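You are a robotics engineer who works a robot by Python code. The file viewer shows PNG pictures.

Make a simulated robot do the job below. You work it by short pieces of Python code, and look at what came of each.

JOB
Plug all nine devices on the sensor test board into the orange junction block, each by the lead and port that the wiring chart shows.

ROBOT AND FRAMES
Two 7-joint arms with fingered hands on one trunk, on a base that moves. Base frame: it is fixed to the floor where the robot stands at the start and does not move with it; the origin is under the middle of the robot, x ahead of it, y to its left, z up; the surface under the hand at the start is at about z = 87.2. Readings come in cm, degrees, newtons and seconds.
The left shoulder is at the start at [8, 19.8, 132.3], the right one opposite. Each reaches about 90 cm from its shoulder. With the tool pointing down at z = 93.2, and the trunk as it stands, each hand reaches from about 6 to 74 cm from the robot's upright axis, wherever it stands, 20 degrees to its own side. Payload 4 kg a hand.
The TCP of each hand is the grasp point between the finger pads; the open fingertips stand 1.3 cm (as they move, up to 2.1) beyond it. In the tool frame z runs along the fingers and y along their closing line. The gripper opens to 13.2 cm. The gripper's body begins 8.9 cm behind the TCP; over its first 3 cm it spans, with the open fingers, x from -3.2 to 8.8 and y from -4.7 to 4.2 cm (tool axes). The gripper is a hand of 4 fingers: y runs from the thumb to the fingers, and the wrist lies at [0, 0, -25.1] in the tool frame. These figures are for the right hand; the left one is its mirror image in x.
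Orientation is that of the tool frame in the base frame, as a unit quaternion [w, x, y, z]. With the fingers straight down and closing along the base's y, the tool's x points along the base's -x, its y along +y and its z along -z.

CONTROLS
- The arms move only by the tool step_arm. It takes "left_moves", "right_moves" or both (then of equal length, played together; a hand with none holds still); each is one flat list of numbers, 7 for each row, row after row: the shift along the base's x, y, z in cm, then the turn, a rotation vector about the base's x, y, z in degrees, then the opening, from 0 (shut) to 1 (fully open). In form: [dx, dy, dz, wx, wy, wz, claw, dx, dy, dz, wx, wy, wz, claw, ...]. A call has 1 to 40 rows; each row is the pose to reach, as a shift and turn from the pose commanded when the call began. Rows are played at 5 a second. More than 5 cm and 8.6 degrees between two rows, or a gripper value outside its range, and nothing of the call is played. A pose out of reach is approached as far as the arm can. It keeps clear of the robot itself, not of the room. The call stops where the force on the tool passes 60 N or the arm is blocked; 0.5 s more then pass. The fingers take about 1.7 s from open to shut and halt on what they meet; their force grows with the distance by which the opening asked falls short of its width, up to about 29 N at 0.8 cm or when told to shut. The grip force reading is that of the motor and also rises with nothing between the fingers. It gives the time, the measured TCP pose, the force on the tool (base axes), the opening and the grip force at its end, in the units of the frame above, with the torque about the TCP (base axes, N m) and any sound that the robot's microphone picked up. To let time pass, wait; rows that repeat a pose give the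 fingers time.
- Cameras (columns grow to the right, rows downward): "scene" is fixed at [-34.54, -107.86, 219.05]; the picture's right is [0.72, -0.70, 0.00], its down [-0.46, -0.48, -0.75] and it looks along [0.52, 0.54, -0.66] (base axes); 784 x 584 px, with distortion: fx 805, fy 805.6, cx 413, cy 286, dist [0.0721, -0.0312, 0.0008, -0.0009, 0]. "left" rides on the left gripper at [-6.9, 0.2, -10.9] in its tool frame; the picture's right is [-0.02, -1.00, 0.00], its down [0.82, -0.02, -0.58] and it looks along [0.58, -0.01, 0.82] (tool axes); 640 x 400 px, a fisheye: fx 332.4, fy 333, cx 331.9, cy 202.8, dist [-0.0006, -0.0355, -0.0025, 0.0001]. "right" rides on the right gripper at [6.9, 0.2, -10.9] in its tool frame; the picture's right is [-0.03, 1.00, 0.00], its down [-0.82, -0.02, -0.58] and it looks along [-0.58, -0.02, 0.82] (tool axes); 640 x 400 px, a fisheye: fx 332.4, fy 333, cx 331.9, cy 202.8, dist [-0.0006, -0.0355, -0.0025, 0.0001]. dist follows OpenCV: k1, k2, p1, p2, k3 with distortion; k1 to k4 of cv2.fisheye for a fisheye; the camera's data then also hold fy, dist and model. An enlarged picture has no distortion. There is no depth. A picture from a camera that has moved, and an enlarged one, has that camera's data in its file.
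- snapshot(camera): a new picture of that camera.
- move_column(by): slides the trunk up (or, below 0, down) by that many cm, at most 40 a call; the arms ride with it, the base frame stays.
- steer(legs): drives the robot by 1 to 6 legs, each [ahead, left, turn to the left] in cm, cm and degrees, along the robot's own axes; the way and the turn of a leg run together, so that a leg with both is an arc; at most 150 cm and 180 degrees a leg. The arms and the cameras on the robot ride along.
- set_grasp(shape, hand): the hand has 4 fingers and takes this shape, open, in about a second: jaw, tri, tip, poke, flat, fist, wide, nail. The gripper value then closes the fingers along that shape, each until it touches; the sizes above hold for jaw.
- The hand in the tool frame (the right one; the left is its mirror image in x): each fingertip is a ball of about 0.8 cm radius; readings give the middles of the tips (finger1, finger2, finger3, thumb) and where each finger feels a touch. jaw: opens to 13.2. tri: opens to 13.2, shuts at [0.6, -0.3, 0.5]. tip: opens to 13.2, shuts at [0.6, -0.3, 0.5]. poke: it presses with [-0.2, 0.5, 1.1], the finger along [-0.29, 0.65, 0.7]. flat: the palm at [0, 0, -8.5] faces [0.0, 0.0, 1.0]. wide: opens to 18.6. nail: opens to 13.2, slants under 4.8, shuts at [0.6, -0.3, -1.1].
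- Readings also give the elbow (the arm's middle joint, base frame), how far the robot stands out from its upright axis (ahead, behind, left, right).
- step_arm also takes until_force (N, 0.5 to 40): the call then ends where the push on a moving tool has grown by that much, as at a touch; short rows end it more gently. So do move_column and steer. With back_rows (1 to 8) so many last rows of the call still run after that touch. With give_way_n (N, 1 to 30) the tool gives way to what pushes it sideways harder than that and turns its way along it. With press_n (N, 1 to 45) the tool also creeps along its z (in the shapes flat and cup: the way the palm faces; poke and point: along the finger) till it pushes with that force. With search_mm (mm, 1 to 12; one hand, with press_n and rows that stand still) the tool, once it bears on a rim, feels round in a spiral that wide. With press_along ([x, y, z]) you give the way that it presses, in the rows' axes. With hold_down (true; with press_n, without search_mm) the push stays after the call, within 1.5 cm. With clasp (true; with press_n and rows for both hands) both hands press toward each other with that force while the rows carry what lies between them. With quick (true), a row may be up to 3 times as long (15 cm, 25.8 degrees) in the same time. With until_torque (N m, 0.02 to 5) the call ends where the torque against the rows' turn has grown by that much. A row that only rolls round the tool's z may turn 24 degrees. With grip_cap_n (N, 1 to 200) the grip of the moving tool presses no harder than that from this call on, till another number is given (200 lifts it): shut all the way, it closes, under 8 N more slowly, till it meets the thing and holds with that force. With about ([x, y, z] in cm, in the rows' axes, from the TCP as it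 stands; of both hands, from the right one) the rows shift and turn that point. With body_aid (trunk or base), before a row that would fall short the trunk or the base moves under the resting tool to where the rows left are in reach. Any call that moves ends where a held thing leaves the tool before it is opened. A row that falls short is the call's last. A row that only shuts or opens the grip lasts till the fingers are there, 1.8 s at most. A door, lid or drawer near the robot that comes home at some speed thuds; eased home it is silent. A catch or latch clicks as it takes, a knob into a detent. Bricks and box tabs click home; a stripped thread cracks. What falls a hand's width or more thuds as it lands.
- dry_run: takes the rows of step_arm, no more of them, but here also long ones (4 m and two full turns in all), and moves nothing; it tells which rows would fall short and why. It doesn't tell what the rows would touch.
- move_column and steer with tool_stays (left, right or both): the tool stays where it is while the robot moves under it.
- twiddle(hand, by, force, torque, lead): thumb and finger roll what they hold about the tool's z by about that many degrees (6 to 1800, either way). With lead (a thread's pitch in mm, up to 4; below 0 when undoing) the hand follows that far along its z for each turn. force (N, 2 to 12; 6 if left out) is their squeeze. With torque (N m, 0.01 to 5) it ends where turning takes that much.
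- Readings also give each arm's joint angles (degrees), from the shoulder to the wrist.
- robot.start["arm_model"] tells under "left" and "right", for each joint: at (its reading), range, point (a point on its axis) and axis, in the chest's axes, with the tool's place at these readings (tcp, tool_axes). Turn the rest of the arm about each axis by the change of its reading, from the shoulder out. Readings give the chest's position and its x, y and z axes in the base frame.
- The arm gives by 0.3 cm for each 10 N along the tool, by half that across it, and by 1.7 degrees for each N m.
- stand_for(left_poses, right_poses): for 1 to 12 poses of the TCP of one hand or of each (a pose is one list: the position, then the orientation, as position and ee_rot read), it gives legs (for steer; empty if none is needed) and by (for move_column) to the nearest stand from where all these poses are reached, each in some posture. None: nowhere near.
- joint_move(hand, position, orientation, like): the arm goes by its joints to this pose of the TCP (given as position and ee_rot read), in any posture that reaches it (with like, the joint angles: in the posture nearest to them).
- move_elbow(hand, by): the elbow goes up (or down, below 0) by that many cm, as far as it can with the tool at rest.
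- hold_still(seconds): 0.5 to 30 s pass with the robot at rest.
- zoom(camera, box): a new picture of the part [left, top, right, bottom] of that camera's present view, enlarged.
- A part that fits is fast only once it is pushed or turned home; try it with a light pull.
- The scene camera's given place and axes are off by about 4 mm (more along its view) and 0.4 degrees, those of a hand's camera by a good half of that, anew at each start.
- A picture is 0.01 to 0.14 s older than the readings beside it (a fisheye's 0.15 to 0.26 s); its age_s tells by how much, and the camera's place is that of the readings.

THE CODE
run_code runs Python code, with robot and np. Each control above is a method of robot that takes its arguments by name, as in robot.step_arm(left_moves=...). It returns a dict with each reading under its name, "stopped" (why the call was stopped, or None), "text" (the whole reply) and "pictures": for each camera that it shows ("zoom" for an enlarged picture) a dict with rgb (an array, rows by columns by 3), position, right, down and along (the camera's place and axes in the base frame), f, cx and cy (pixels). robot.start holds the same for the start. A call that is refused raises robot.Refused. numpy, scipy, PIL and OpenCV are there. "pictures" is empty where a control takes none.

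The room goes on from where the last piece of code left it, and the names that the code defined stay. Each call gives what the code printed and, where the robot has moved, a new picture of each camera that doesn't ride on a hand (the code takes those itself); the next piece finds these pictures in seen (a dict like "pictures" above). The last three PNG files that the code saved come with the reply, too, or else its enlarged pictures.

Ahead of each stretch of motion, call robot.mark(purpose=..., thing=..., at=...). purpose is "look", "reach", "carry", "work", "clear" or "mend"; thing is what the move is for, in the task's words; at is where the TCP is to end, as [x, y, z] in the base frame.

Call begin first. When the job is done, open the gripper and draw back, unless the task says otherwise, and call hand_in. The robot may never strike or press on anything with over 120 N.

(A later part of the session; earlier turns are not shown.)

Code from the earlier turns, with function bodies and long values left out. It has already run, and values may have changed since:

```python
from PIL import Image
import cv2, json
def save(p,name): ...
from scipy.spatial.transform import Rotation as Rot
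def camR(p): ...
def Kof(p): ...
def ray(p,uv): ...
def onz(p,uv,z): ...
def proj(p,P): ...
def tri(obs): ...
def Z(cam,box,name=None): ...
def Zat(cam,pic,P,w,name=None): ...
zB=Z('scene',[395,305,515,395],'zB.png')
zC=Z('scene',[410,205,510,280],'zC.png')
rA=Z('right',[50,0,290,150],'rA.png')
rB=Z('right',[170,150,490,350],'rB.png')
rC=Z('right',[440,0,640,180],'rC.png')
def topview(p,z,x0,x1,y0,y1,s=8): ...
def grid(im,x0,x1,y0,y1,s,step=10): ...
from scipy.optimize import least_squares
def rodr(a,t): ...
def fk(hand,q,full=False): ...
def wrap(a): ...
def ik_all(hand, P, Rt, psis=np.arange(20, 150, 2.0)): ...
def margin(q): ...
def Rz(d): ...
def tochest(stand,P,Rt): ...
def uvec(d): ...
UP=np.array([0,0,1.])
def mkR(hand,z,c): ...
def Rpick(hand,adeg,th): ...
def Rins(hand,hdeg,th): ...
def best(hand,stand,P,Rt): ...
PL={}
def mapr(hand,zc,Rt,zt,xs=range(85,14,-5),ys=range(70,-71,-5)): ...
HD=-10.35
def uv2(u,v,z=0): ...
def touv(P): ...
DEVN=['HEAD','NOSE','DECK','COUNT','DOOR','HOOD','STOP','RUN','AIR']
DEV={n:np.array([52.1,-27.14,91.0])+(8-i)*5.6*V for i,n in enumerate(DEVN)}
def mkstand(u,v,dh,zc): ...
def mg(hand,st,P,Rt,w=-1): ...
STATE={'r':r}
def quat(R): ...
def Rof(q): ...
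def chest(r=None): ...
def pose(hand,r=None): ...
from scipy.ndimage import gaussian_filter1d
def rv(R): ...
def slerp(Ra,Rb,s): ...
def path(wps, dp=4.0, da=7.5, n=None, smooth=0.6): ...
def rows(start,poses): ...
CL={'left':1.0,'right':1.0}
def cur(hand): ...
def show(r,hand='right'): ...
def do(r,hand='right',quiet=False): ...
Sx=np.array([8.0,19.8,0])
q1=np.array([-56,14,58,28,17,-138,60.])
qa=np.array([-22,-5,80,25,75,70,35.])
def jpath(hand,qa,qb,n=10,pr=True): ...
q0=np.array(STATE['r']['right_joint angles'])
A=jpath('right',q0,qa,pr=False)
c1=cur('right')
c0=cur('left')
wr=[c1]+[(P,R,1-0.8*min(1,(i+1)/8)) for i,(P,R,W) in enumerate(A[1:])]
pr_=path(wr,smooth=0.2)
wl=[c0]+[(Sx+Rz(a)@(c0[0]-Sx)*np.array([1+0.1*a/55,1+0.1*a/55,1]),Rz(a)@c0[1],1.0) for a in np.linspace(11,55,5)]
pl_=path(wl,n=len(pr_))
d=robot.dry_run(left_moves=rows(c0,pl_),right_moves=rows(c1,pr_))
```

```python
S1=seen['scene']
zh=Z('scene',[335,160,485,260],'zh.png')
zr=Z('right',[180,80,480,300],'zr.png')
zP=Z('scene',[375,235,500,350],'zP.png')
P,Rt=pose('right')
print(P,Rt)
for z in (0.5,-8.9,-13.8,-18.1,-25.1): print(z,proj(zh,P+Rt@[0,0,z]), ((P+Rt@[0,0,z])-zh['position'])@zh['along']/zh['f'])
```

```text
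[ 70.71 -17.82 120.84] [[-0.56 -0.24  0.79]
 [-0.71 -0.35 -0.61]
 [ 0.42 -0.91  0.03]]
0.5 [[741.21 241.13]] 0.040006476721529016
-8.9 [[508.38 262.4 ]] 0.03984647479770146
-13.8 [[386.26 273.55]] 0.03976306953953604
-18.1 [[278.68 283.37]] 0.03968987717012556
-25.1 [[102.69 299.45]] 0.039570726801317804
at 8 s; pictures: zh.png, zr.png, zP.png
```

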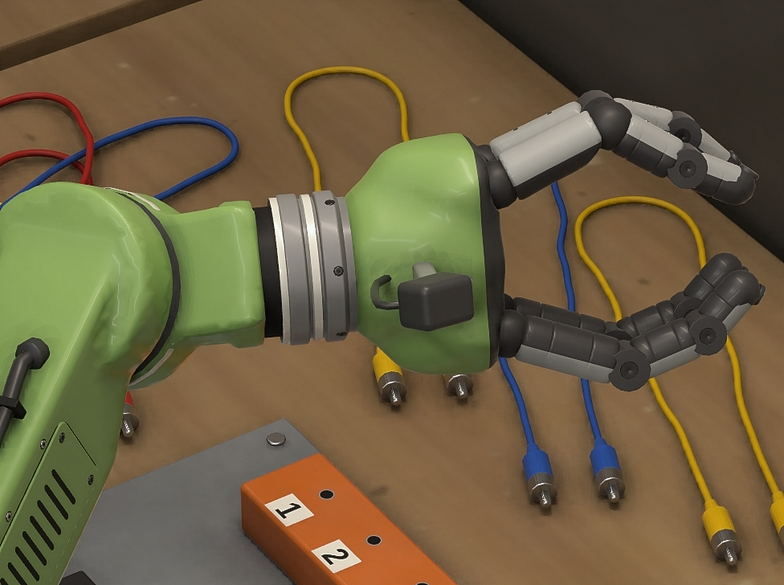

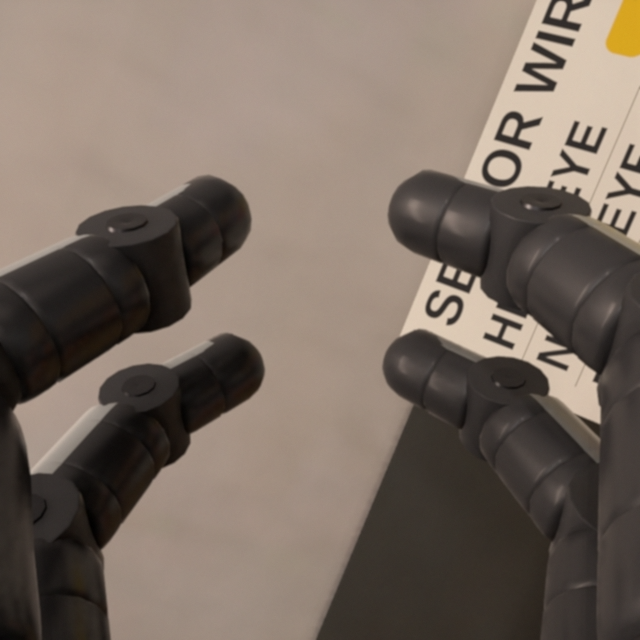

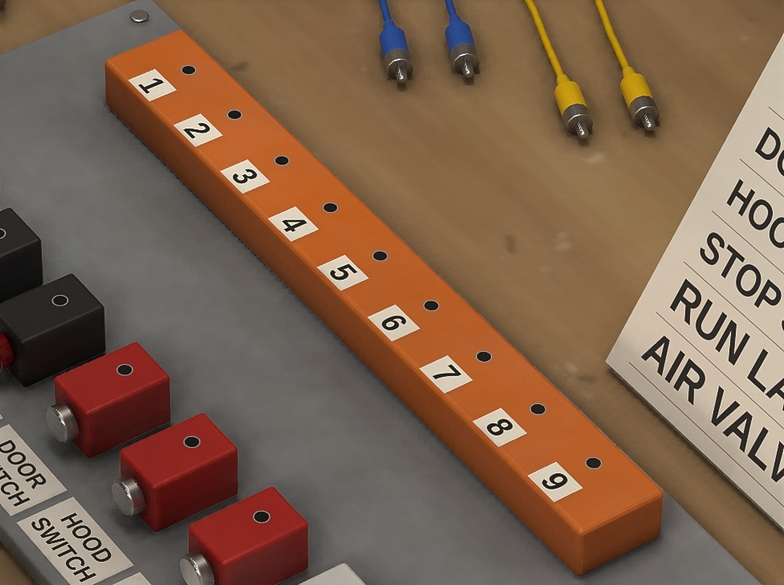

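```python
r=STATE['r']; P,Rt=pose('right')
tips=np.array(r['right_fingertips']); W=P+tips@Rt.T
print(proj(zr,W), 0.8*zr['f']/((W-zr['position'])@zr['along']))
def intool(p,P,Rt):
    q=dict(p); q['position']=Rt.T@(np.array(p['position'])-P)
    for k in ('right','down','along'): q[k]=Rt.T@np.array(p[k])
    return q
zt=intool(zr,P,Rt); print({k:zt[k] for k in ('position','right','down','along')})
def onplane(p,uv,n,d):
    D=ray(p,uv);o=np.array(p['position']);n=np.array(n,float); return o+D*((d-o@n)/(D@n))[:,None]
print(onplane(zt,[(540,203),(125,222)],[1,0,0],1.77+0.9), onplane(zt,[(508,379),(138,383),(30,508)],[1,0,0],-1.77+0.9))
def blob(p,uv,r=14,thr=None):
    u,v=int(round(uv[0])),int(round(uv[1])); a=p['rgb'][max(0,v-r):v+r+1,max(0,u-r):u+r+1].astype(float).max(2)
    lo=np.percentile(a,5);hi=np.percentile(a,85); m=(a<(lo+hi)/2).astype(np.uint8)
    n,lab,stt,cen=cv2.connectedComponentsWithStats(m); c0=np.array([u-max(0,u-r),v-max(0,v-r)])
    i=1+np.argmin(np.linalg.norm(cen[1:]-c0,axis=1)); return cen[i]+[max(0,u-r),max(0,v-r)]
pp=[(188,70),(234,114),(282,160),(330,207),(380,256),(431,305),(484,356),(538,409),(593,463)]
pp=[blob(zP,u) for u in pp]
rb={3:(534.5,314.5),4:(449.5,304),5:(361,294),6:(270.5,282.5),7:(177,271.5),8:(80.5,260)}
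for i in range(9):
    print(i+1,onz(zP,pp[i],91.0),touv(onz(zP,pp[i],91.0)), tri([(zP,pp[i]),(rB,blob(rB,rb[i+1]))]) if i+1 in rb else '')
print(onz(zP,[(106,63),(179,31),(662,495),(582,534)],91.0))
print([touv(x) for x in onz(zP,[(106,63),(179,31),(662,495),(582,534)],91.0)])
print('Y3',onz(zh,[(396,403),(463,398),(379,352)],87.2))
```

```text
[[433.64 227.55]
 [424.55 369.37]
 [235.95 371.91]
 [221.59 232.06]] [40.38 34.65 34.41 40.21]
{'position': array([  7.  ,   0.05, -10.94]), 'right': array([-0.02,  1.  , -0.  ]), 'down': array([-0.81, -0.02, -0.58]), 'along': array([-0.58, -0.01,  0.82])}
[[ 2.67  3.73 -0.56]
 [ 2.67 -3.48 -0.95]] [[-0.87  3.57 -1.03]
 [-0.87 -3.96 -0.92]
 [-0.87 -4.94 -4.15]]
1 [73.28  8.95 91.  ] [25.85 79.89 91.  ] 
2 [72.51  4.83 91.  ] [25.83 75.7  91.  ] 
3 [71.73  0.72 91.  ] [25.8  71.52 91.  ] (array([70.5 , -0.44, 92.06]), [0.28, 0.28])
4 [70.96 -3.4  91.  ] [25.79 67.33 91.  ] (array([70.06, -4.17, 91.73]), [0.24, 0.24])
5 [70.2 -7.5 91. ] [25.77 63.15 91.  ] (array([69.54, -8.01, 91.48]), [0.21, 0.21])
6 [ 69.42 -11.62  91.  ] [25.74 58.97 91.  ] (array([ 68.94, -11.94,  91.29]), [0.19, 0.19])
7 [ 68.64 -15.74  91.  ] [25.72 54.77 91.  ] (array([ 68.3 , -15.93,  91.15]), [0.17, 0.17])
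8 [ 67.87 -19.85  91.  ] [25.7  50.59 91.  ] (array([ 67.62, -19.96,  91.04]), [0.17, 0.17])
9 [ 67.1  -23.96  91.  ] [25.68 46.41 91.  ] 
[[ 70.7   12.18  91.  ]
 [ 75.07  11.52  91.  ]
 [ 67.78 -27.48  91.  ]
 [ 63.45 -26.65  91.  ]]
[array([22.73, 82.61, 91.  ]), array([27.15, 82.74, 91.  ]), array([26.98, 43.07, 91.  ]), array([22.57, 43.11, 91.  ])]
Y3 [[84.13 15.32 87.2 ]
 [86.89 13.23 87.2 ]
 [86.51 19.05 87.2 ]]
at 8 s; pictures: none, as the robot has not moved
```

```python
for i in range(3):
    s=robot.snapshot(camera="right"); p=s['pictures']['right']; print(s.keys() if i==0 else '', p['position'].tolist(),p['along'].tolist(), s.get('right_position'), s.get('right_ee_rot'))
print(zr['position'].tolist(),zr['along'].tolist())
za=Z('right',[245,95,305,155]); zb=Z('right',[355,95,415,155]); zc=Z('right',[255,180,315,240]); zd=Z('right',[350,180,410,240])
ims=[]
for z,w in zip((za,zb,zc,zd),(W[3],W[0],W[2],W[1])):
    im=z['rgb'].copy(); c=proj(z,w)[0]; rad=0.8*z['f']/((w-z['position'])@z['along'])
    cv2.circle(im,tuple(int(x) for x in c),int(rad),(0,255,0),1); ims.append(cv2.resize(im,(480,480)))
Image.fromarray(np.vstack([np.hstack(ims[:2]),np.hstack(ims[2:])])).save('tips.png')
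```

```text
dict_keys(['stopped', 'text', 'taken', 'pictures']) [58.09, -16.21, 123.46] [0.9748, -0.0752, -0.2104] None None
 [58.09, -16.21, 123.46] [0.9748, -0.0752, -0.2104] None None
 [58.09, -16.21, 123.46] [0.9748, -0.0752, -0.2104] None None
[58.09, -16.21, 123.46] [0.9748, -0.0752, -0.2104]
at 8 s; pictures: tips.png
```

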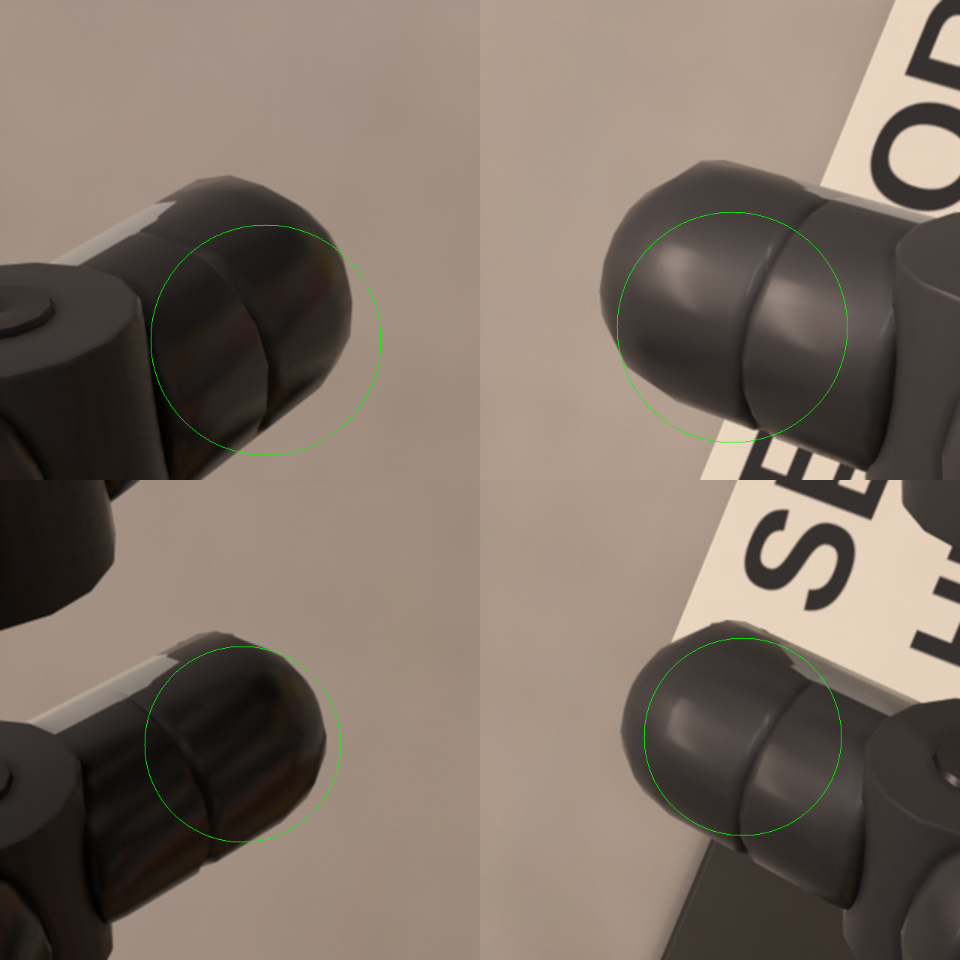

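```python
PIN=np.array([-1.78,0,0.52])
PORT={i+1:onz(zP,pp[i],91.0) for i in range(9)}
PL['Y3a']=(np.array([85.65,17.7,87.2]),-123.);PL['Y3b']=(np.array([88.4,15.6,87.2]),-123.)
names=['Y4a','Y4b','R3a','R3b','R2a','R2b','B2a','B2b','Y3a','Y3b','B1a','B1b','Y2a','Y2b']
def pickpose(k,th=2,dz=0,hand='right'):
    R=Rpick(hand,PL[k][1],th); return PL[k][0]+[0,0,0.2+dz]-R@PIN,R
def inspose(S,h=0,th=4,dz=0,hand='right'):
    R=Rins(hand,HD+h,th); return S+[0,0,2.2+dz]-R@PIN,R
for (u,v,dh,zc) in [(-22,88,0,136),(-22,88,0,128),(-20,88,0,132),(-26,88,0,130),(-30,92,0,136),(-22,80,0,132),(-35,88,0,140),(-45,88,0,136)]:
    st=mkstand(u,v,dh,zc); print((u,v,dh,zc),{k:mg('right',st,*pickpose(k)) for k in names})
    for h in (0,-15,15):
        print('   h',h,'ports',[mg('right',st,*inspose(PORT[i],h)) for i in range(1,10)],'devs',[mg('right',st,*inspose(DEV[n],h)) for n in DEVN])
```

```text
(-22, 88, 0, 136) {'Y4a': -1, 'Y4b': 38, 'R3a': 40, 'R3b': 40, 'R2a': 31, 'R2b': 34, 'B2a': 5, 'B2b': 9, 'Y3a': 35, 'Y3b': 21, 'B1a': 41, 'B1b': 32, 'Y2a': 28, 'Y2b': -1}
   h 0 ports [19, 18, 24, 12, 32, 29, 35, 36, 44] devs [18, 19, 15, 3, 20, 19, 18, 18, 18]
   h -15 ports [25, 22, 19, 18, 21, 28, 30, 36, 35] devs [20, 21, 22, 20, 6, 13, 19, 21, 20]
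   h 15 ports [14, 32, 31, 29, 35, 35, 43, 47, 46] devs [23, 21, 9, 14, 22, 21, 20, 19, 19]
(-22, 88, 0, 128) {'Y4a': 31, 'Y4b': 36, 'R3a': 27, 'R3b': 30, 'R2a': 18, 'R2b': 18, 'B2a': 9, 'B2b': 7, 'Y3a': 34, 'Y3b': 33, 'B1a': 33, 'B1b': 34, 'Y2a': 36, 'Y2b': 27}
   h 0 ports [5, 2, 20, 23, 23, 26, 31, 37, 40] devs [18, 19, 10, 8, 6, 17, 18, 18, 18]
   h -15 ports [14, 10, 7, 4, 6, 24, 27, 31, 32] devs [20, 21, 19, 14, 7, 10, 17, 21, 20]
   h 15 ports [27, 23, 25, 26, 32, 34, 39, 43, 46] devs [16, 6, 0, 9, 21, 21, 20, 19, 19]
(-20, 88, 0, 132) {'Y4a': 35, 'Y4b': 40, 'R3a': 33, 'R3b': 33, 'R2a': 22, 'R2b': 26, 'B2a': 6, 'B2b': 9, 'Y3a': 37, 'Y3b': 37, 'B1a': 37, 'B1b': 38, 'Y2a': 40, 'Y2b': 30}
   h 0 ports [12, 10, 12, 24, 22, 26, 30, 36, 37] devs [12, 9, 2, -1, -1, 8, 11, 13, 14]
   h -15 ports [20, 16, 14, 11, 10, 20, 27, 32, 35] devs [15, 15, 13, 11, -1, 6, 12, 14, 15]
   h 15 ports [15, 22, 25, 26, 31, 37, 37, 42, 42] devs [13, 8, -1, 10, 13, 14, 15, 15, 16]
(-26, 88, 0, 130) {'Y4a': -1, 'Y4b': 30, 'R3a': 34, 'R3b': 33, 'R2a': 26, 'R2b': 26, 'B2a': 4, 'B2b': 8, 'Y3a': 24, 'Y3b': -1, 'B1a': 35, 'B1b': 18, 'Y2a': -1, 'Y2b': -1}
   h 0 ports [10, 8, 19, 31, 31, 34, 37, 38, 42] devs [19, 18, 15, 6, 12, 20, 26, 28, 26]
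   h -15 ports [18, 13, 10, 8, 8, 29, 33, 37, 38] devs [27, 25, 23, 13, 10, 13, 23, 26, 31]
   h 15 ports [32, 31, 30, 34, 37, 38, 41, 46, 51] devs [12, 10, 11, 16, 24, 32, 30, 27, 26]
(-30, 92, 0, 136) {'Y4a': -1, 'Y4b': -1, 'R3a': 40, 'R3b': 43, 'R2a': 36, 'R2b': 38, 'B2a': 13, 'B2b': 17, 'Y3a': -1, 'Y3b': -1, 'B1a': -1, 'B1b': -1, 'Y2a': -1, 'Y2b': -1}
   h 0 ports [24, 30, 25, 37, 41, 44, 46, 47, 53] devs [22, 21, 24, 22, 22, 29, 35, 35, 32]
   h -15 ports [26, 24, 22, 24, 29, 7, 44, 46, 47] devs [29, 26, 22, 19, -1, 21, 30, 35, 37]
   h 15 ports [38, 39, 41, 44, 46, 47, 52, 52, 50] devs [24, 16, 19, 26, 32, 37, 36, 33, 31]
(-22, 80, 0, 132) {'Y4a': -1, 'Y4b': 16, 'R3a': 37, 'R3b': 37, 'R2a': 26, 'R2b': 33, 'B2a': 2, 'B2b': 4, 'Y3a': 20, 'Y3b': -1, 'B1a': 38, 'B1b': 27, 'Y2a': 27, 'Y2b': -1}
   h 0 ports [18, 14, 11, 10, 14, 28, 26, 32, 34] devs [18, 18, 18, 19, 10, 11, 19, 18, 18]
   h -15 ports [27, 23, 19, 16, 14, 11, 10, 19, 32] devs [19, 20, 20, 22, 16, 14, 4, 15, 22]
   h 15 ports [12, 12, 26, 26, 26, 32, 31, 36, 38] devs [19, 20, 15, 4, 15, 16, 22, 20, 20]
(-35, 88, 0, 140) {'Y4a': -1, 'Y4b': -1, 'R3a': 16, 'R3b': -1, 'R2a': 44, 'R2b': 45, 'B2a': -1, 'B2b': 22, 'Y3a': -1, 'Y3b': -1, 'B1a': -1, 'B1b': -1, 'Y2a': -1, 'Y2b': -1}
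   h 0 ports [40, 38, 28, -1, 33, 41, 47, 47, 49] devs [28, 27, 30, -1, 31, 35, 36, 44, 43]
   h -15 ports [33, 33, 35, 37, 38, 33, -1, 19, 33] devs [36, 32, 29, 27, 31, -1, 35, 35, 44]
   h 15 ports [13, 33, 44, 48, 48, 50, 50, 45, 44] devs [30, 6, 30, 29, 34, 40, 46, 43, 40]
(-45, 88, 0, 136) {'Y4a': -1, 'Y4b': -1, 'R3a': -1, 'R3b': -1, 'R2a': 24, 'R2b': 17, 'B2a': -1, 'B2b': -1, 'Y3a': -1, 'Y3b': -1, 'B1a': -1, 'B1b': -1, 'Y2a': -1, 'Y2b': -1}
   h 0 ports [33, 37, 33, 19, 45, 47, 51, 46, 45] devs [28, 25, 27, 9, 39, 43, 46, 48, 55]
   h -15 ports [27, 27, 27, 29, 34, 37, 34, -1, 31] devs [30, 28, 25, 23, 25, 32, 44, 47, 48]
   h 15 ports [44, 47, 53, 53, 50, 46, 45, 42, 32] devs [31, 41, 40, 42, 45, 47, 51, 52, 46]
at 8 s; pictures: none, as the robot has not moved
```

```python
st=mkstand(-18,88,0,136.3); print(st)
print({k:mg('right',st,*pickpose(k)) for k in names})
for h in (0,10): print([best('right',st,*inspose(PORT[i],h)).get(-1) for i in range(1,10)])
Pp,Rp=pickpose('Y3b',dz=10); Q=ik_all('right',*tochest(st,Pp,Rp)); Q=Q[Q[:,5]<0]; print(Q.round()[::2])
q0=np.array(STATE['r']['right_joint angles'])
q1=Q[margin(Q).argmax()]
qb=np.array([-21,25,35,40,25,-45,45.])
A=jpath('right',q0,qb); print(); B=jpath('right',qb,q1)
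```

```text
(np.float64(31.603030555109292), np.float64(24.802012822236627), -10.35, 136.3)
{'Y4a': 33, 'Y4b': 44, 'R3a': 39, 'R3b': 40, 'R2a': 26, 'R2b': 33, 'B2a': 2, 'B2b': 7, 'Y3a': 43, 'Y3b': 37, 'B1a': 41, 'B1b': 41, 'Y2a': 41, 'Y2b': 31}
[(20, [-48, -46, 32, 91, -82, -56, -150]), (21, [-35, -44, 18, 102, -92, -42, -151]), (27, [-18, -39, 2, 113, -113, -23, -143]), (1, [4, -47, 16, 105, 163, -15, -66]), (25, [25, -41, 8, 109, 117, -31, -15]), (28, [41, -38, 9, 107, 110, -48, -1]), (32, [52, -34, 12, 102, 109, -61, 7]), (37, [59, -29, 13, 98, 109, -69, 12]), (38, [64, -28, 24, 86, 111, -75, 14])]
[(22, [-33, -44, 20, 101, -104, -29, -148]), (17, [-16, -40, 6, 110, -147, -13, -115]), (27, [5, -38, 1, 113, 127, -21, -29]), (24, [25, -42, 13, 106, 113, -42, -7]), (27, [41, -39, 13, 104, 111, -59, 4]), (31, [51, -35, 15, 100, 111, -72, 11]), (37, [58, -29, 15, 96, 112, -81, 16]), (38, [64, -28, 25, 85, 114, -87, 18]), (40, [67, -23, 28, 77, 115, -92, 20])]
[[ -25.   31.   59.    2.   37. -115.   85.]
 [ -25.   29.   54.   13.   40. -121.   89.]
 [ -25.   29.   47.   24.   44. -127.   92.]
 [ -25.   31.   37.   36.   48. -134.   97.]
 [ -25.   35.   23.   50.   54. -141.  102.]]
[ 70.36 -17.8  121.08] [ 0.8  -0.6   0.03] [ 50.36  -2.6  120.42] 0.0
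[ 72.25 -15.15 125.21] [ 0.83 -0.51  0.21] [ 51.28  -2.31 120.06] 5.2
[ 73.88 -11.35 128.29] [ 0.86 -0.37  0.34] [ 52.18  -2.02 119.71] 9.8
[ 75.27  -6.74 130.  ] [ 0.88 -0.2   0.42] [ 53.05  -1.75 119.38] 13.5
[ 76.45  -1.79 130.16] [ 0.9  -0.01  0.44] [ 53.9   -1.49 119.07] 15.9
[ 77.4    3.03 128.72] [0.9  0.17 0.4 ] [ 54.72  -1.24 118.78] 16.8
[ 78.1    7.25 125.79] [0.9  0.33 0.29] [ 55.51  -1.01 118.5 ] 16.1
[ 78.52  10.42 121.63] [0.89 0.45 0.13] [ 56.28  -0.79 118.25] 13.8
[ 78.59  12.22 116.62] [ 0.86  0.51 -0.06] [ 57.01  -0.58 118.01] 10.2
[ 78.3   12.44 111.23] [ 0.82  0.51 -0.26] [ 57.72  -0.39 117.8 ] 5.4
[ 77.61  11.04 105.96] [ 0.77  0.45 -0.46] [ 58.39  -0.21 117.6 ] 0.0

[ 77.61  11.04 105.96] [ 0.77  0.45 -0.46] [ 58.39  -0.21 117.6 ] 0.0
[ 75.88  11.41 103.89] [ 0.69  0.45 -0.57] [ 58.46   0.2  118.11] 1.7
[ 73.94  11.53 102.06] [ 0.61  0.43 -0.66] [ 58.53   0.61 118.63] 3.1
[ 71.84  11.37 100.48] [ 0.53  0.41 -0.74] [ 58.58   1.02 119.15] 4.1
[69.64 10.93 99.19] [ 0.44  0.38 -0.82] [ 58.63   1.43 119.68] 4.6
[67.43 10.22 98.19] [ 0.35  0.33 -0.88] [ 58.67   1.84 120.2 ] 4.8
[65.27  9.23 97.5 ] [ 0.26  0.28 -0.92] [ 58.7    2.25 120.73] 4.6
[63.21  7.99 97.12] [ 0.18  0.21 -0.96] [ 58.72   2.65 121.26] 4.0
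[61.34  6.53 97.04] [ 0.1   0.14 -0.99] [ 58.73   3.06 121.79] 3.0
[59.71  4.87 97.26] [ 0.04  0.06 -1.  ] [ 58.74   3.46 122.33] 1.6
[58.37  3.06 97.75] [-0.01 -0.03 -1.  ] [ 58.73   3.86 122.87] 0.0
at 8 s; pictures: none, as the robot has not moved
```

```python
def pin(hand): return PIN*np.array([1 if hand=='right' else -1,1,1])
def pickpose(k,th=2,dz=0,hand='left'):
    R=Rpick(hand,PL[k][1],th); return PL[k][0]+[0,0,0.2+dz]-R@pin(hand),R
def inspose(S,h=0,th=4,dz=0,hand='left'):
    R=Rins(hand,HD+h,th); return S+[0,0,2.2+dz]-R@pin(hand),R
def colclear(hand,q):
    P,Rt,pts,_=fk(hand,q,True); S=[pts[2],pts[3],(pts[3]+pts[5])/2,pts[5],P-12*Rt[:,2]]; rad=[8,8,5,5,5]
    return min(np.hypot(max(-20-s[0],s[0]-2,0),max(abs(s[1])-8,0))-r_ for s,r_ in zip(S,rad))
def comfort(hand,st,P,Rt,ret=False):
    Q=ik_all(hand,*tochest(st,P,Rt),psis=np.arange(20,150,4.0)); Q=Q[Q[:,5]<0]
    if not len(Q): return (-1,None) if ret else -1
    sc=[min(margin(q)[0],abs(q[5])-15,4*colclear(hand,q)) for q in Q]; i=int(np.argmax(sc))
    return (round(sc[i]),Q[i].round().astype(int).tolist()) if ret else round(sc[i])
for (u,v,dh,zc) in [(-18,84,0,136),(-21,80,-25,136),(-21,86,-25,136),(-24,84,-35,136),(-24,90,-35,136),(-26,88,-45,136),(-32,95,-35,136),(-36,100,-25,136)]:
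    st=mkstand(u,v,dh,zc); print((u,v,dh,zc),{k:comfort('left',st,*pickpose(k)) for k in names})
    for h in (0,12):
        print('   h',h,'ports',[comfort('left',st,*inspose(PORT[i],h)) for i in range(1,10)],'devs',[comfort('left',st,*inspose(DEV[n],h)) for n in DEVN])
```

```text
(-18, 84, 0, 136) {'Y4a': 23, 'Y4b': 21, 'R3a': 19, 'R3b': 20, 'R2a': 15, 'R2b': 18, 'B2a': 7, 'B2b': 11, 'Y3a': 29, 'Y3b': 27, 'B1a': 29, 'B1b': 23, 'Y2a': -1, 'Y2b': -1}
   h 0 ports [23, 20, 11, 4, 6, 8, 1, -1, -1] devs [-11, -11, -9, -5, -13, -15, -1, -1, -1]
   h 12 ports [17, 8, 5, 8, 6, 3, -1, -1, -1] devs [-9, -8, -4, -12, -14, -1, -1, -1, -1]
(-21, 80, -25, 136) {'Y4a': 20, 'Y4b': 16, 'R3a': 5, 'R3b': 5, 'R2a': -21, 'R2b': -6, 'B2a': 1, 'B2b': 1, 'Y3a': 24, 'Y3b': 25, 'B1a': 27, 'B1b': 30, 'Y2a': 31, 'Y2b': 25}
   h 0 ports [24, 26, 27, 24, 17, 15, 19, 16, 12] devs [-1, -2, 8, 10, 12, 2, 7, 3, -1]
   h 12 ports [29, 30, 22, 16, 17, 21, 15, 13, -1] devs [-1, 4, 11, 12, 3, 7, 4, -1, -1]
(-21, 86, -25, 136) {'Y4a': 20, 'Y4b': 15, 'R3a': 6, 'R3b': 6, 'R2a': -3, 'R2b': 3, 'B2a': 1, 'B2b': -2, 'Y3a': 25, 'Y3b': 29, 'B1a': 33, 'B1b': 32, 'Y2a': 33, 'Y2b': 12}
   h 0 ports [27, 28, 21, 15, 17, 20, 14, 15, -1] devs [-1, 8, 11, 11, 2, 8, 3, -1, -1]
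   h 12 ports [27, 19, 15, 17, 18, 13, -1, -1, -1] devs [5, 11, 11, 2, 8, 4, -1, -1, -1]
(-24, 84, -35, 136) {'Y4a': 20, 'Y4b': 17, 'R3a': 5, 'R3b': 5, 'R2a': -25, 'R2b': -9, 'B2a': 1, 'B2b': 1, 'Y3a': 25, 'Y3b': 25, 'B1a': 30, 'B1b': 27, 'Y2a': 32, 'Y2b': 23}
   h 0 ports [23, 25, 27, 21, 19, 22, 21, 17, 20] devs [-1, 15, 16, 21, 12, 11, 15, 10, -1]
   h 12 ports [30, 25, 20, 20, 24, 19, 18, 21, -1] devs [-1, 9, 16, 13, 11, 16, 10, -1, -1]
(-24, 90, -35, 136) {'Y4a': 20, 'Y4b': 16, 'R3a': 7, 'R3b': 6, 'R2a': -6, 'R2b': -1, 'B2a': 1, 'B2b': -2, 'Y3a': 25, 'Y3b': 30, 'B1a': 33, 'B1b': 29, 'Y2a': 30, 'Y2b': -1}
   h 0 ports [26, 24, 19, 20, 25, 19, 17, -1, -1] devs [16, 16, 22, 11, 11, 14, 10, -1, -1]
   h 12 ports [22, 19, 21, 23, 18, 19, -1, -1, -1] devs [10, 16, 12, 11, 15, 10, -1, -1, -1]
(-26, 88, -45, 136) {'Y4a': 20, 'Y4b': 18, 'R3a': 6, 'R3b': 5, 'R2a': -32, 'R2b': -13, 'B2a': 1, 'B2b': 1, 'Y3a': 25, 'Y3b': 24, 'B1a': 31, 'B1b': 27, 'Y2a': 29, 'Y2b': 24}
   h 0 ports [23, 25, 23, 20, 23, 24, 20, 22, 18] devs [-1, 18, 22, 23, 14, 18, 15, 18, -1]
   h 12 ports [26, 22, 21, 25, 22, 20, 22, -1, -1] devs [-1, 10, 17, 14, 18, 16, 17, -1, -1]
(-32, 95, -35, 136) {'Y4a': 33, 'Y4b': 29, 'R3a': 14, 'R3b': 17, 'R2a': 4, 'R2b': 7, 'B2a': 1, 'B2b': 0, 'Y3a': 24, 'Y3b': 22, 'B1a': 21, 'B1b': -1, 'Y2a': -1, 'Y2b': -1}
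   h 0 ports [21, 25, 24, 20, 21, 26, -1, -1, -1] devs [26, 27, 16, 17, 17, 15, -1, -1, -1]
   h 12 ports [26, 22, 20, 21, 13, -1, -1, -1, -1] devs [27, 17, 17, 18, 16, -1, -1, -1, -1]
(-36, 100, -25, 136) {'Y4a': 42, 'Y4b': 42, 'R3a': 26, 'R3b': 30, 'R2a': 16, 'R2b': 17, 'B2a': 10, 'B2b': 8, 'Y3a': -1, 'Y3b': -1, 'B1a': -1, 'B1b': -1, 'Y2a': -1, 'Y2b': -1}
   h 0 ports [21, 21, 21, -1, -1, -1, -1, -1, -1] devs [20, 15, 21, 14, -1, -1, -1, -1, -1]
   h 12 ports [20, 23, -1, -1, -1, -1, -1, -1, -1] devs [15, 21, 14, -1, -1, -1, -1, -1, -1]
at 8 s; pictures: none, as the robot has not moved
```

```python
q0=np.array(STATE['r']['right_joint angles'])
qb=np.array([20,-5,60,50,40,-55,45.])
qp=np.array([98,-20,78,50,55,-140,110.])
A=jpath('right',q0,qb); print(); B=jpath('right',qb,qp)
```

```text
[ 70.36 -17.8  121.08] [ 0.8  -0.6   0.03] [ 50.36  -2.6  120.42] 0.0
[ 71.71 -19.73 125.14] [ 0.81 -0.56  0.2 ] [ 51.43  -5.76 120.1 ] 4.5
[ 72.86 -20.7  128.15] [ 0.82 -0.47  0.33] [ 52.26  -8.99 119.78] 7.7
[ 73.98 -21.05 129.83] [ 0.84 -0.35  0.41] [ 52.84 -12.27 119.46] 9.5
[ 75.14 -21.15 130.  ] [ 0.87 -0.22  0.43] [ 53.17 -15.57 119.15] 10.2
[ 76.26 -21.43 128.62] [ 0.92 -0.1   0.39] [ 53.25 -18.89 118.84] 10.1
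[ 77.14 -22.27 125.78] [ 0.96 -0.    0.29] [ 53.08 -22.19 118.54] 9.4
[ 77.49 -23.94 121.71] [0.99 0.06 0.14] [ 52.65 -25.47 118.24] 8.2
[ 77.   -26.59 116.72] [ 1.    0.08 -0.05] [ 51.98 -28.69 117.94] 6.4
[ 75.32 -30.2  111.24] [ 0.96  0.07 -0.26] [ 51.07 -31.84 117.65] 3.8
[ 72.21 -34.61 105.74] [ 0.89  0.01 -0.46] [ 49.93 -34.91 117.36] 0.0

[ 72.21 -34.61 105.74] [ 0.89  0.01 -0.46] [ 49.93 -34.91 117.36] 0.0
[ 67.89 -41.76 103.63] [ 0.83 -0.06 -0.56] [ 47.09 -40.28 117.65] 5.4
[ 62.52 -48.13 101.71] [ 0.75 -0.12 -0.65] [ 43.57 -45.16 117.95] 9.7
[ 56.25 -53.55 100.  ] [ 0.67 -0.16 -0.73] [ 39.46 -49.48 118.26] 12.8
[ 49.25 -57.92  98.54] [ 0.57 -0.19 -0.8 ] [ 34.85 -53.16 118.57] 14.6
[ 41.71 -61.15  97.33] [ 0.47 -0.2  -0.86] [ 29.82 -56.14 118.9 ] 15.1
[ 33.83 -63.17  96.4 ] [ 0.37 -0.19 -0.91] [ 24.49 -58.4  119.24] 14.3
[ 25.8  -63.98  95.76] [ 0.27 -0.16 -0.95] [ 18.96 -59.89 119.59] 12.3
[ 17.83 -63.58  95.41] [ 0.18 -0.12 -0.98] [ 13.33 -60.6  119.95] 9.2
[ 10.08 -62.04  95.35] [ 0.09 -0.06 -0.99] [  7.72 -60.55 120.32] 5.1
[  2.74 -59.42  95.58] [ 0.02  0.01 -1.  ] [  2.22 -59.74 120.7 ] 0.0
at 8 s; pictures: none, as the robot has not moved
```

```python
qb=np.array([35,-28,72,58,45,-60,50.])
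A=jpath('right',q0,qb); print(); B=jpath('right',qb,qp)
robot.mark(purpose="clear",thing="right arm out of the way",at=B[-1][0].round(1).tolist())
try:
    do(robot.joint_move(hand='right',position=A[-1][0].tolist(),orientation=quat(A[-1][1]),like=qb.tolist()))
except robot.Refused as e: print('refused',e)
```

```text
[ 70.36 -17.8  121.08] [ 0.8  -0.6   0.03] [ 50.36  -2.6  120.42] 0.0
[ 71.08 -21.44 124.54] [ 0.8  -0.57  0.2 ] [ 51.02  -7.13 119.62] 5.0
[ 71.49 -24.05 126.95] [ 0.81 -0.49  0.32] [ 51.2  -11.62 118.87] 8.6
[ 71.78 -25.95 128.03] [ 0.83 -0.39  0.39] [ 50.9  -16.02 118.18] 10.7
[ 72.01 -27.51 127.62] [ 0.87 -0.29  0.4 ] [ 50.16 -20.28 117.53] 11.4
[ 72.07 -29.14 125.69] [ 0.92 -0.19  0.35] [ 49.   -24.36 116.94] 11.1
[ 71.7  -31.15 122.34] [ 0.96 -0.12  0.24] [ 47.46 -28.22 116.4 ] 10.1
[ 70.55 -33.71 117.83] [ 0.99 -0.08  0.08] [ 45.56 -31.82 115.92] 8.6
[ 68.25 -36.82 112.52] [ 0.99 -0.07 -0.12] [ 43.35 -35.13 115.48] 6.6
[ 64.49 -40.32 106.83] [ 0.94 -0.09 -0.33] [ 40.86 -38.13 115.1 ] 3.8
[ 59.11 -43.91 101.26] [ 0.83 -0.12 -0.54] [ 38.15 -40.8  114.76] 0.0

[ 59.11 -43.91 101.26] [ 0.83 -0.12 -0.54] [ 38.15 -40.8  114.76] 0.0
[ 55.31 -48.24  99.81] [ 0.77 -0.16 -0.62] [ 35.94 -44.27 115.33] 3.3
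[ 50.87 -52.12  98.5 ] [ 0.7  -0.18 -0.69] [ 33.33 -47.49 115.9 ] 6.0
[ 45.87 -55.47  97.37] [ 0.62 -0.2  -0.76] [ 30.35 -50.43 116.47] 8.0
[ 40.39 -58.2   96.43] [ 0.53 -0.21 -0.82] [ 27.01 -53.03 117.06] 9.2
[ 34.52 -60.27  95.69] [ 0.44 -0.2  -0.87] [ 23.37 -55.26 117.65] 9.7
[ 28.35 -61.61  95.18] [ 0.35 -0.18 -0.92] [ 19.47 -57.08 118.25] 9.3
[ 21.98 -62.21  94.9 ] [ 0.26 -0.15 -0.95] [ 15.35 -58.47 118.85] 8.2
[ 15.52 -62.04  94.88] [ 0.18 -0.11 -0.98] [ 11.06 -59.38 119.47] 6.2
[  9.07 -61.1   95.1 ] [ 0.1  -0.05 -0.99] [  6.67 -59.81 120.08] 3.5
[  2.74 -59.42  95.58] [ 0.02  0.01 -1.  ] [  2.22 -59.74 120.7 ] 0.0
t 11.3 stopped None | P [59.19, -43.86, 101.31] F [-0.3, 0.1, -0.6] T [0.02, -0.01, 0.0] gap 2.65 gf 0.1
  q [34.9, -26.4, 66.5, 61.7, 44.7, -59.6, 50.0] elbow [13.2, -23.12, 112.27] base [0.28, -0.07, -0.1] chest [0.06, 0.17, 137.77]
   right_fingertips: [[1.76, 2.09, 0.52], [-1.77, 2.15, 0.52], [-1.81, -2.11, 0.46], [1.77, -2.12, 0.52]]
at 11 s; pictures: scene
```

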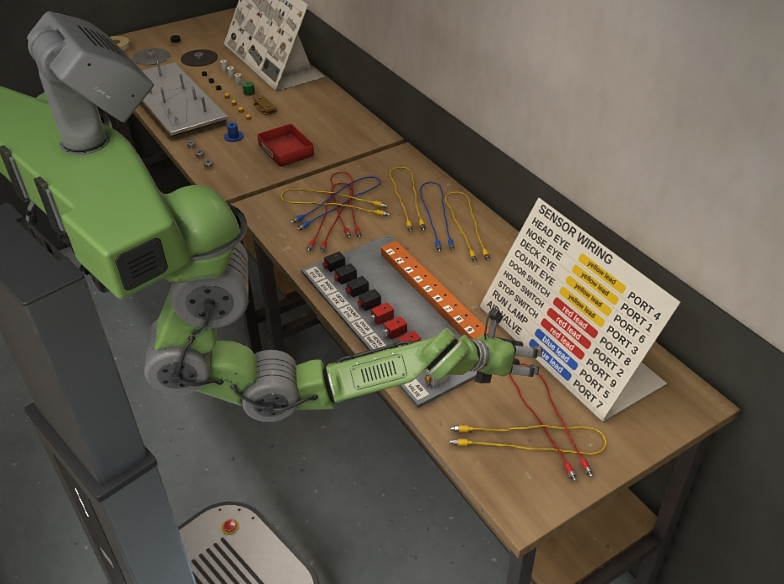

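```python
S2=seen['scene']
zQ=Z('scene',[300,235,420,325],'zQ.png')
zY=Z('scene',[335,180,435,255],'zY.png')
rR=Z('right',[0,0,640,400],'rR.png')
```

```text
at 11 s; pictures: zQ.png, zY.png, rR.png
```

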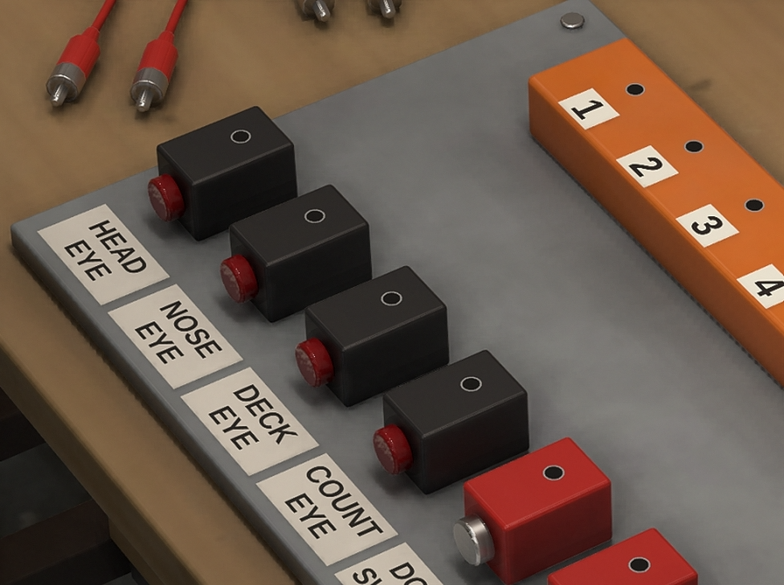

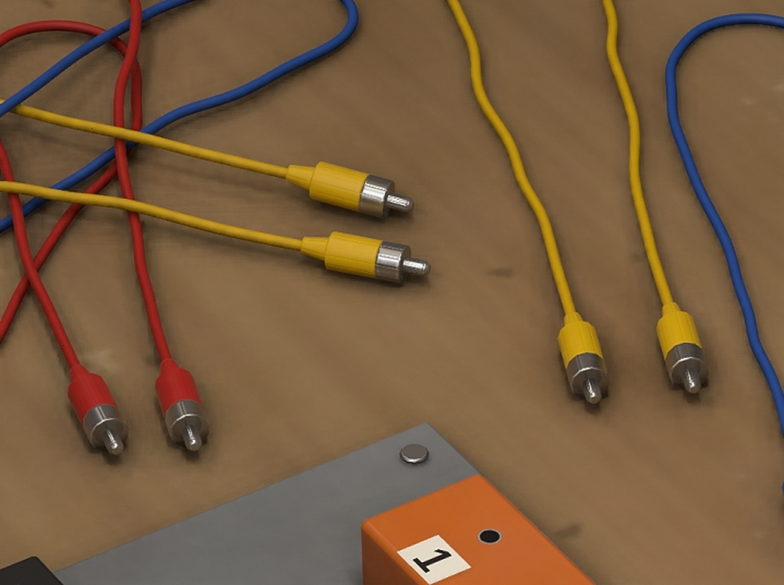

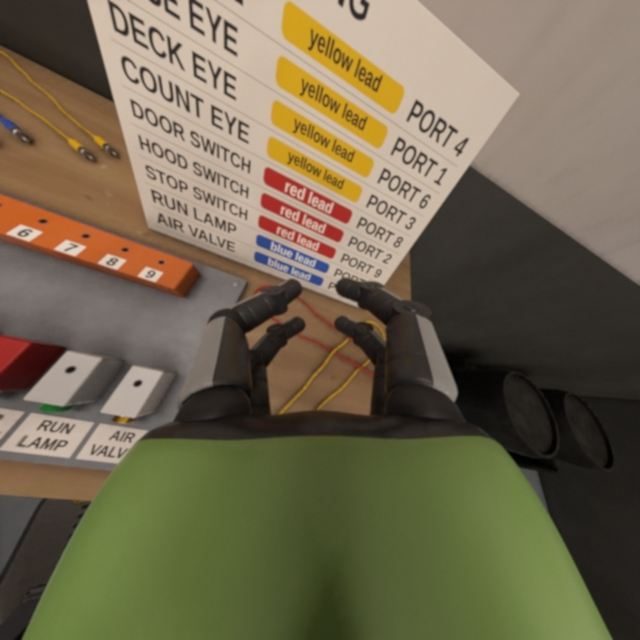

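```python
pR=robot.snapshot(camera='right')['pictures']['right']
rS=Zat('right',pR,(PORT[7]+PORT[8])/2,110); rT=Zat('right',pR,(DEV['AIR']+DEV['RUN'])/2,110)
def mark(p,Ps,col=(0,255,0),im=None,sz=6):
    im=p['rgb'].copy() if im is None else im
    for u in proj(p,Ps): cv2.drawMarker(im,(int(round(u[0])),int(round(u[1]))),col,cv2.MARKER_CROSS,sz*2,1)
    return im
Image.fromarray(np.hstack([mark(rS,[PORT[i] for i in range(1,10)]),mark(rT,list(DEV.values()))])).save('m.png')
for k,(t,b) in {'Y4a':((412,205),(287,172)),'Y4b':((430,268),(302,245)),'Y3a':((594,400),(571,317)),'Y3b':((693,390),(670,306)),'R3a':((116,451),(77,368)),'R3b':((194,448),(167,362))}.items():
    T,B=onz(zY,[t,b],87.2); a=(T-B)/np.linalg.norm(T-B); PL[k]=((B+T)/2-a*0.42,np.degrees(np.arctan2(a[1],a[0]))); print(k,PL[k],np.linalg.norm(T-B).round(2))
print(rS['age_s'],rS['position'],STATE['r']['right_position'],intool(rS,*pose('right'))['position'])
```

```text
Traceback (most recent call last):
  File "code28", line 3, in <module>
    rS=Zat('right',pR,(PORT[7]+PORT[8])/2,110); rT=Zat('right',pR,(DEV['AIR']+DEV['RUN'])/2,110)
  File "code3", line 42, in Zat
    return Z(cam,[uv[0]-w/2,uv[1]-h/2,uv[0]+w/2,uv[1]+h/2],name)
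  File "code3", line 37, in Z
    p=robot.zoom(camera=cam,box=[int(round(b)) for b in box])['pictures']['zoom']
      ~~~~~~~~~~^^^^^^^^^^^^^^^^^^^^^^^^^^^^^^^^^^^^^^^^^^^^^
Refused: -26 is not a number from 0 to 640
at 11 s; pictures: none, as the robot has not moved
```

```python
def Zat(cam,pic,P,w,name=None):
    uv=proj(pic,P)[0]; H,Wd=pic['rgb'].shape[:2]; h=w*(H/Wd if cam=='scene' else 1)
    b=[uv[0]-w/2,uv[1]-h/2,uv[0]+w/2,uv[1]+h/2]
    dx=max(0,-b[0])-max(0,b[2]-Wd); dy=max(0,-b[1])-max(0,b[3]-H)
    return Z(cam,[b[0]+dx,b[1]+dy,b[2]+dx,b[3]+dy],name)
rS=Zat('right',pR,(PORT[7]+PORT[8])/2,110); rT=Zat('right',pR,(DEV['AIR']+DEV['RUN'])/2,110)
def mark(p,Ps,col=(0,255,0),im=None,sz=6):
    im=p['rgb'].copy() if im is None else im
    for u in proj(p,Ps):
        if np.abs(u).max()<5000: cv2.drawMarker(im,(int(round(u[0])),int(round(u[1]))),col,cv2.MARKER_CROSS,sz*2,1)
    return im
Image.fromarray(np.hstack([mark(rS,[PORT[i] for i in range(1,10)]),mark(rT,list(DEV.values()))])).save('m.png')
for k,(t,b) in {'Y4a':((412,205),(287,172)),'Y4b':((430,268),(302,245)),'Y3a':((594,400),(571,317)),'Y3b':((693,390),(670,306)),'R3a':((116,451),(77,368)),'R3b':((194,448),(167,362))}.items():
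    T,B=onz(zY,[t,b],87.2); a=(T-B)/np.linalg.norm(T-B); PL[k]=((B+T)/2-a*0.42,np.degrees(np.arctan2(a[1],a[0]))); print(k,PL[k],np.linalg.norm(T-B).round(2))
print(rS['age_s'],rS['position'],STATE['r']['right_position'],intool(rS,*pose('right'))['position'])
```

```text
Y4a (array([86.28, 30.64, 87.2 ]), np.float64(-68.05489684921875)) 4.95
Y4b (array([83.89, 27.19, 87.2 ]), np.float64(-60.79691377033072)) 4.75
Y3a (array([85.72, 17.61, 87.2 ]), np.float64(-124.39386634641137)) 4.79
Y3b (array([88.6 , 15.65, 87.2 ]), np.float64(-125.18213233341015)) 4.86
R3a (array([71.73, 27.15, 87.2 ]), np.float64(-114.87496209570946)) 4.9
R3b (array([74.  , 25.32, 87.2 ]), np.float64(-120.44243790469807)) 4.94
0.169 [ 53.92 -40.63 112.62] [59.19, -43.86, 101.31] [  6.9    0.22 -10.88]
at 11 s; pictures: m.png
```

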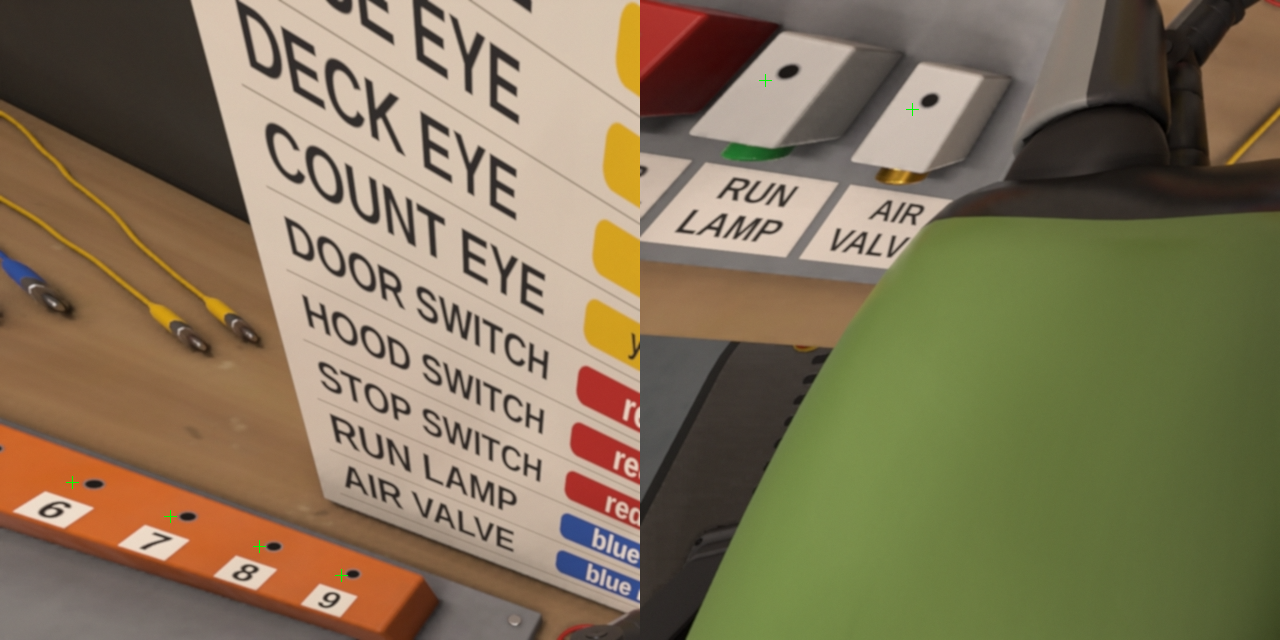

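```python
OBS=[]  # (cam, pic, name, uv)
def ob(cam,p,d,refine=True):
    for n,uv in d.items(): OBS.append((cam,{k:v for k,v in p.items() if k!='rgb'},n,np.array(blob(p,uv) if refine else uv,float)))
ob('scene',zP,{i+1:pp[i] for i in range(9)},False)
ob('scene',zQ,{'HEAD':(240.5,136.5),'NOSE':(314.5,216),'DECK':(391.5,298.5),'COUNT':(471,384),'DOOR':(553.5,472.5),'HOOD':(639.5,565)},False)
ob('scene',zB,{'AIR':(300.5,408.5),'RUN':(204.5,305),'STOP':(111.5,205.5),'screw9':(725,309)},False)
ob('scene',zC,{'t1':(510,443),'t2':(613,431)},False)
ob('right',rB,rb); ob('right',rB,{'t1':(385,436.5),'t2':(356,461.5)},False)
ob('right',rA,{'AIR':(191,298),'RUN':(355.5,328),'STOP':(510,356)},False)
ob('right',rC,{'DOOR':(48,519.5),'COUNT':(141,536),'DECK':(228,552),'NOSE':(311,567),'HEAD':(389,581)},False)
ob('right',rS,{6:(94,484),7:(187,517),8:(273,547),9:(352,574)}); ob('right',rS,{'screw9':(515,620),'t1':(209,352),'t2':(259,343)},False)
ob('right',rT,{'RUN':(148,71),'AIR':(289,100)})
CAL={'scene':np.zeros(6),'right':np.zeros(6),'left':np.zeros(6)}
def corr(p,c):
    R=camR(p); q=dict(p); q['position']=np.array(p['position'])+R.T@c[:3]
    R2=Rot.from_rotvec(c[3:],degrees=True).as_matrix()@R
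    q['right'],q['down'],q['along']=R2; return q
def boardpts(b):
    x,y,yaw,zp,zd,sp,sd,du,dv=b; u=uvec(yaw);v=uvec(yaw+90); o=np.array([x,y,0.])
    D={i:o+(5-i)*sp*v+zp*UP for i in range(1,10)}
    D.update({n:o+du*u+(dv+(4-i)*sd)*v+zd*UP for i,n in enumerate(DEVN)}); return D
def bundle(verbose=True):
    global PORT,DEV,BD,FREE
    free=sorted({o[2] for o in OBS if not isinstance(o[2],int) and o[2] not in DEVN})
    views=sorted({(o[0],tuple(np.round(o[1]['position'],2))) for o in OBS if o[0]!='scene'})
    f0=[tri([(o[1],o[3]) for o in OBS if o[2]==n])[0] for n in free]
    x0=np.r_[70,-7.6,HD,91,91,4.15,5.6,-14,0,np.zeros(18),np.ravel(f0),np.zeros(6*len(views))]
    def res(x):
        D=boardpts(x[:9]); C={'scene':x[9:15],'right':x[15:21],'left':x[21:27]}
        D.update({n:x[27+3*i:30+3*i] for i,n in enumerate(free)}); vn=x[27+3*len(free):].reshape(-1,6); out=[]
        for cam,p,n,uv in OBS:
            c=C[cam]+(0 if cam=='scene' else vn[views.index((cam,tuple(np.round(p['position'],2))))])
            q=corr(p,c); dist=np.linalg.norm(D[n]-q['position'])
            out+=list((proj(q,D[n])[0]-uv)/(1.0 if n not in ('t1','t2') else 3.0))
        out+=list(C['scene']/[.4,.4,.8,.3,.3,.3])+list(C['right']/[.15,.15,.25,.2,.2,.2])+list(C['left']/[.15,.15,.25,.2,.2,.2])+list((vn/[.04,.04,.04,.06,.06,.06]).ravel())
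        return np.array(out)
    s=least_squares(res,x0); x=s.x; cov=np.linalg.inv(s.jac.T@s.jac); sd=np.sqrt(np.diag(cov))
    BD=x[:9]; D=boardpts(BD); PORT={i:D[i] for i in range(1,10)}; DEV={n:D[n] for n in DEVN}
    CAL['scene'],CAL['right'],CAL['left']=x[9:15],x[15:21],x[21:27]; FREE={n:x[27+3*i:30+3*i] for i,n in enumerate(free)}
    if verbose:
        print('board',BD,'\n sd',sd[:9]); print(CAL); print(FREE); rr=s.fun[:2*len(OBS)].reshape(-1,2); print('rms',rr.std().round(2),'worst',[(OBS[i][0],OBS[i][2],rr[i].round(1).tolist()) for i in np.argsort(-np.abs(rr).max(1))[:4]])
bundle()
```

```text
board [ 70.5   -7.88 -10.7   90.42  90.39   4.18   5.67 -14.21   0.02] 
 sd [0.17 0.09 0.13 0.25 0.25 0.02 0.03 0.07 0.03]
{'scene': array([-0.01, -0.17,  0.13,  0.19, -0.14, -0.13]), 'right': array([ 0.03,  0.17,  0.09,  0.07, -0.12,  0.07]), 'left': array([ 0., -0.,  0., -0., -0.,  0.])}
{'screw9': array([ 67.92, -32.84,  87.72]), 't1': array([87.55, -5.67, 86.38]), 't2': array([90.33, -7.68, 86.49])}
rms 0.22 worst [('scene', 'HOOD', [-0.2, -0.6]), ('right', 't1', [-0.5, -0.4]), ('right', 't1', [0.5, -0.2]), ('scene', 't1', [0.5, 0.5])]
at 11 s; pictures: none, as the robot has not moved
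```

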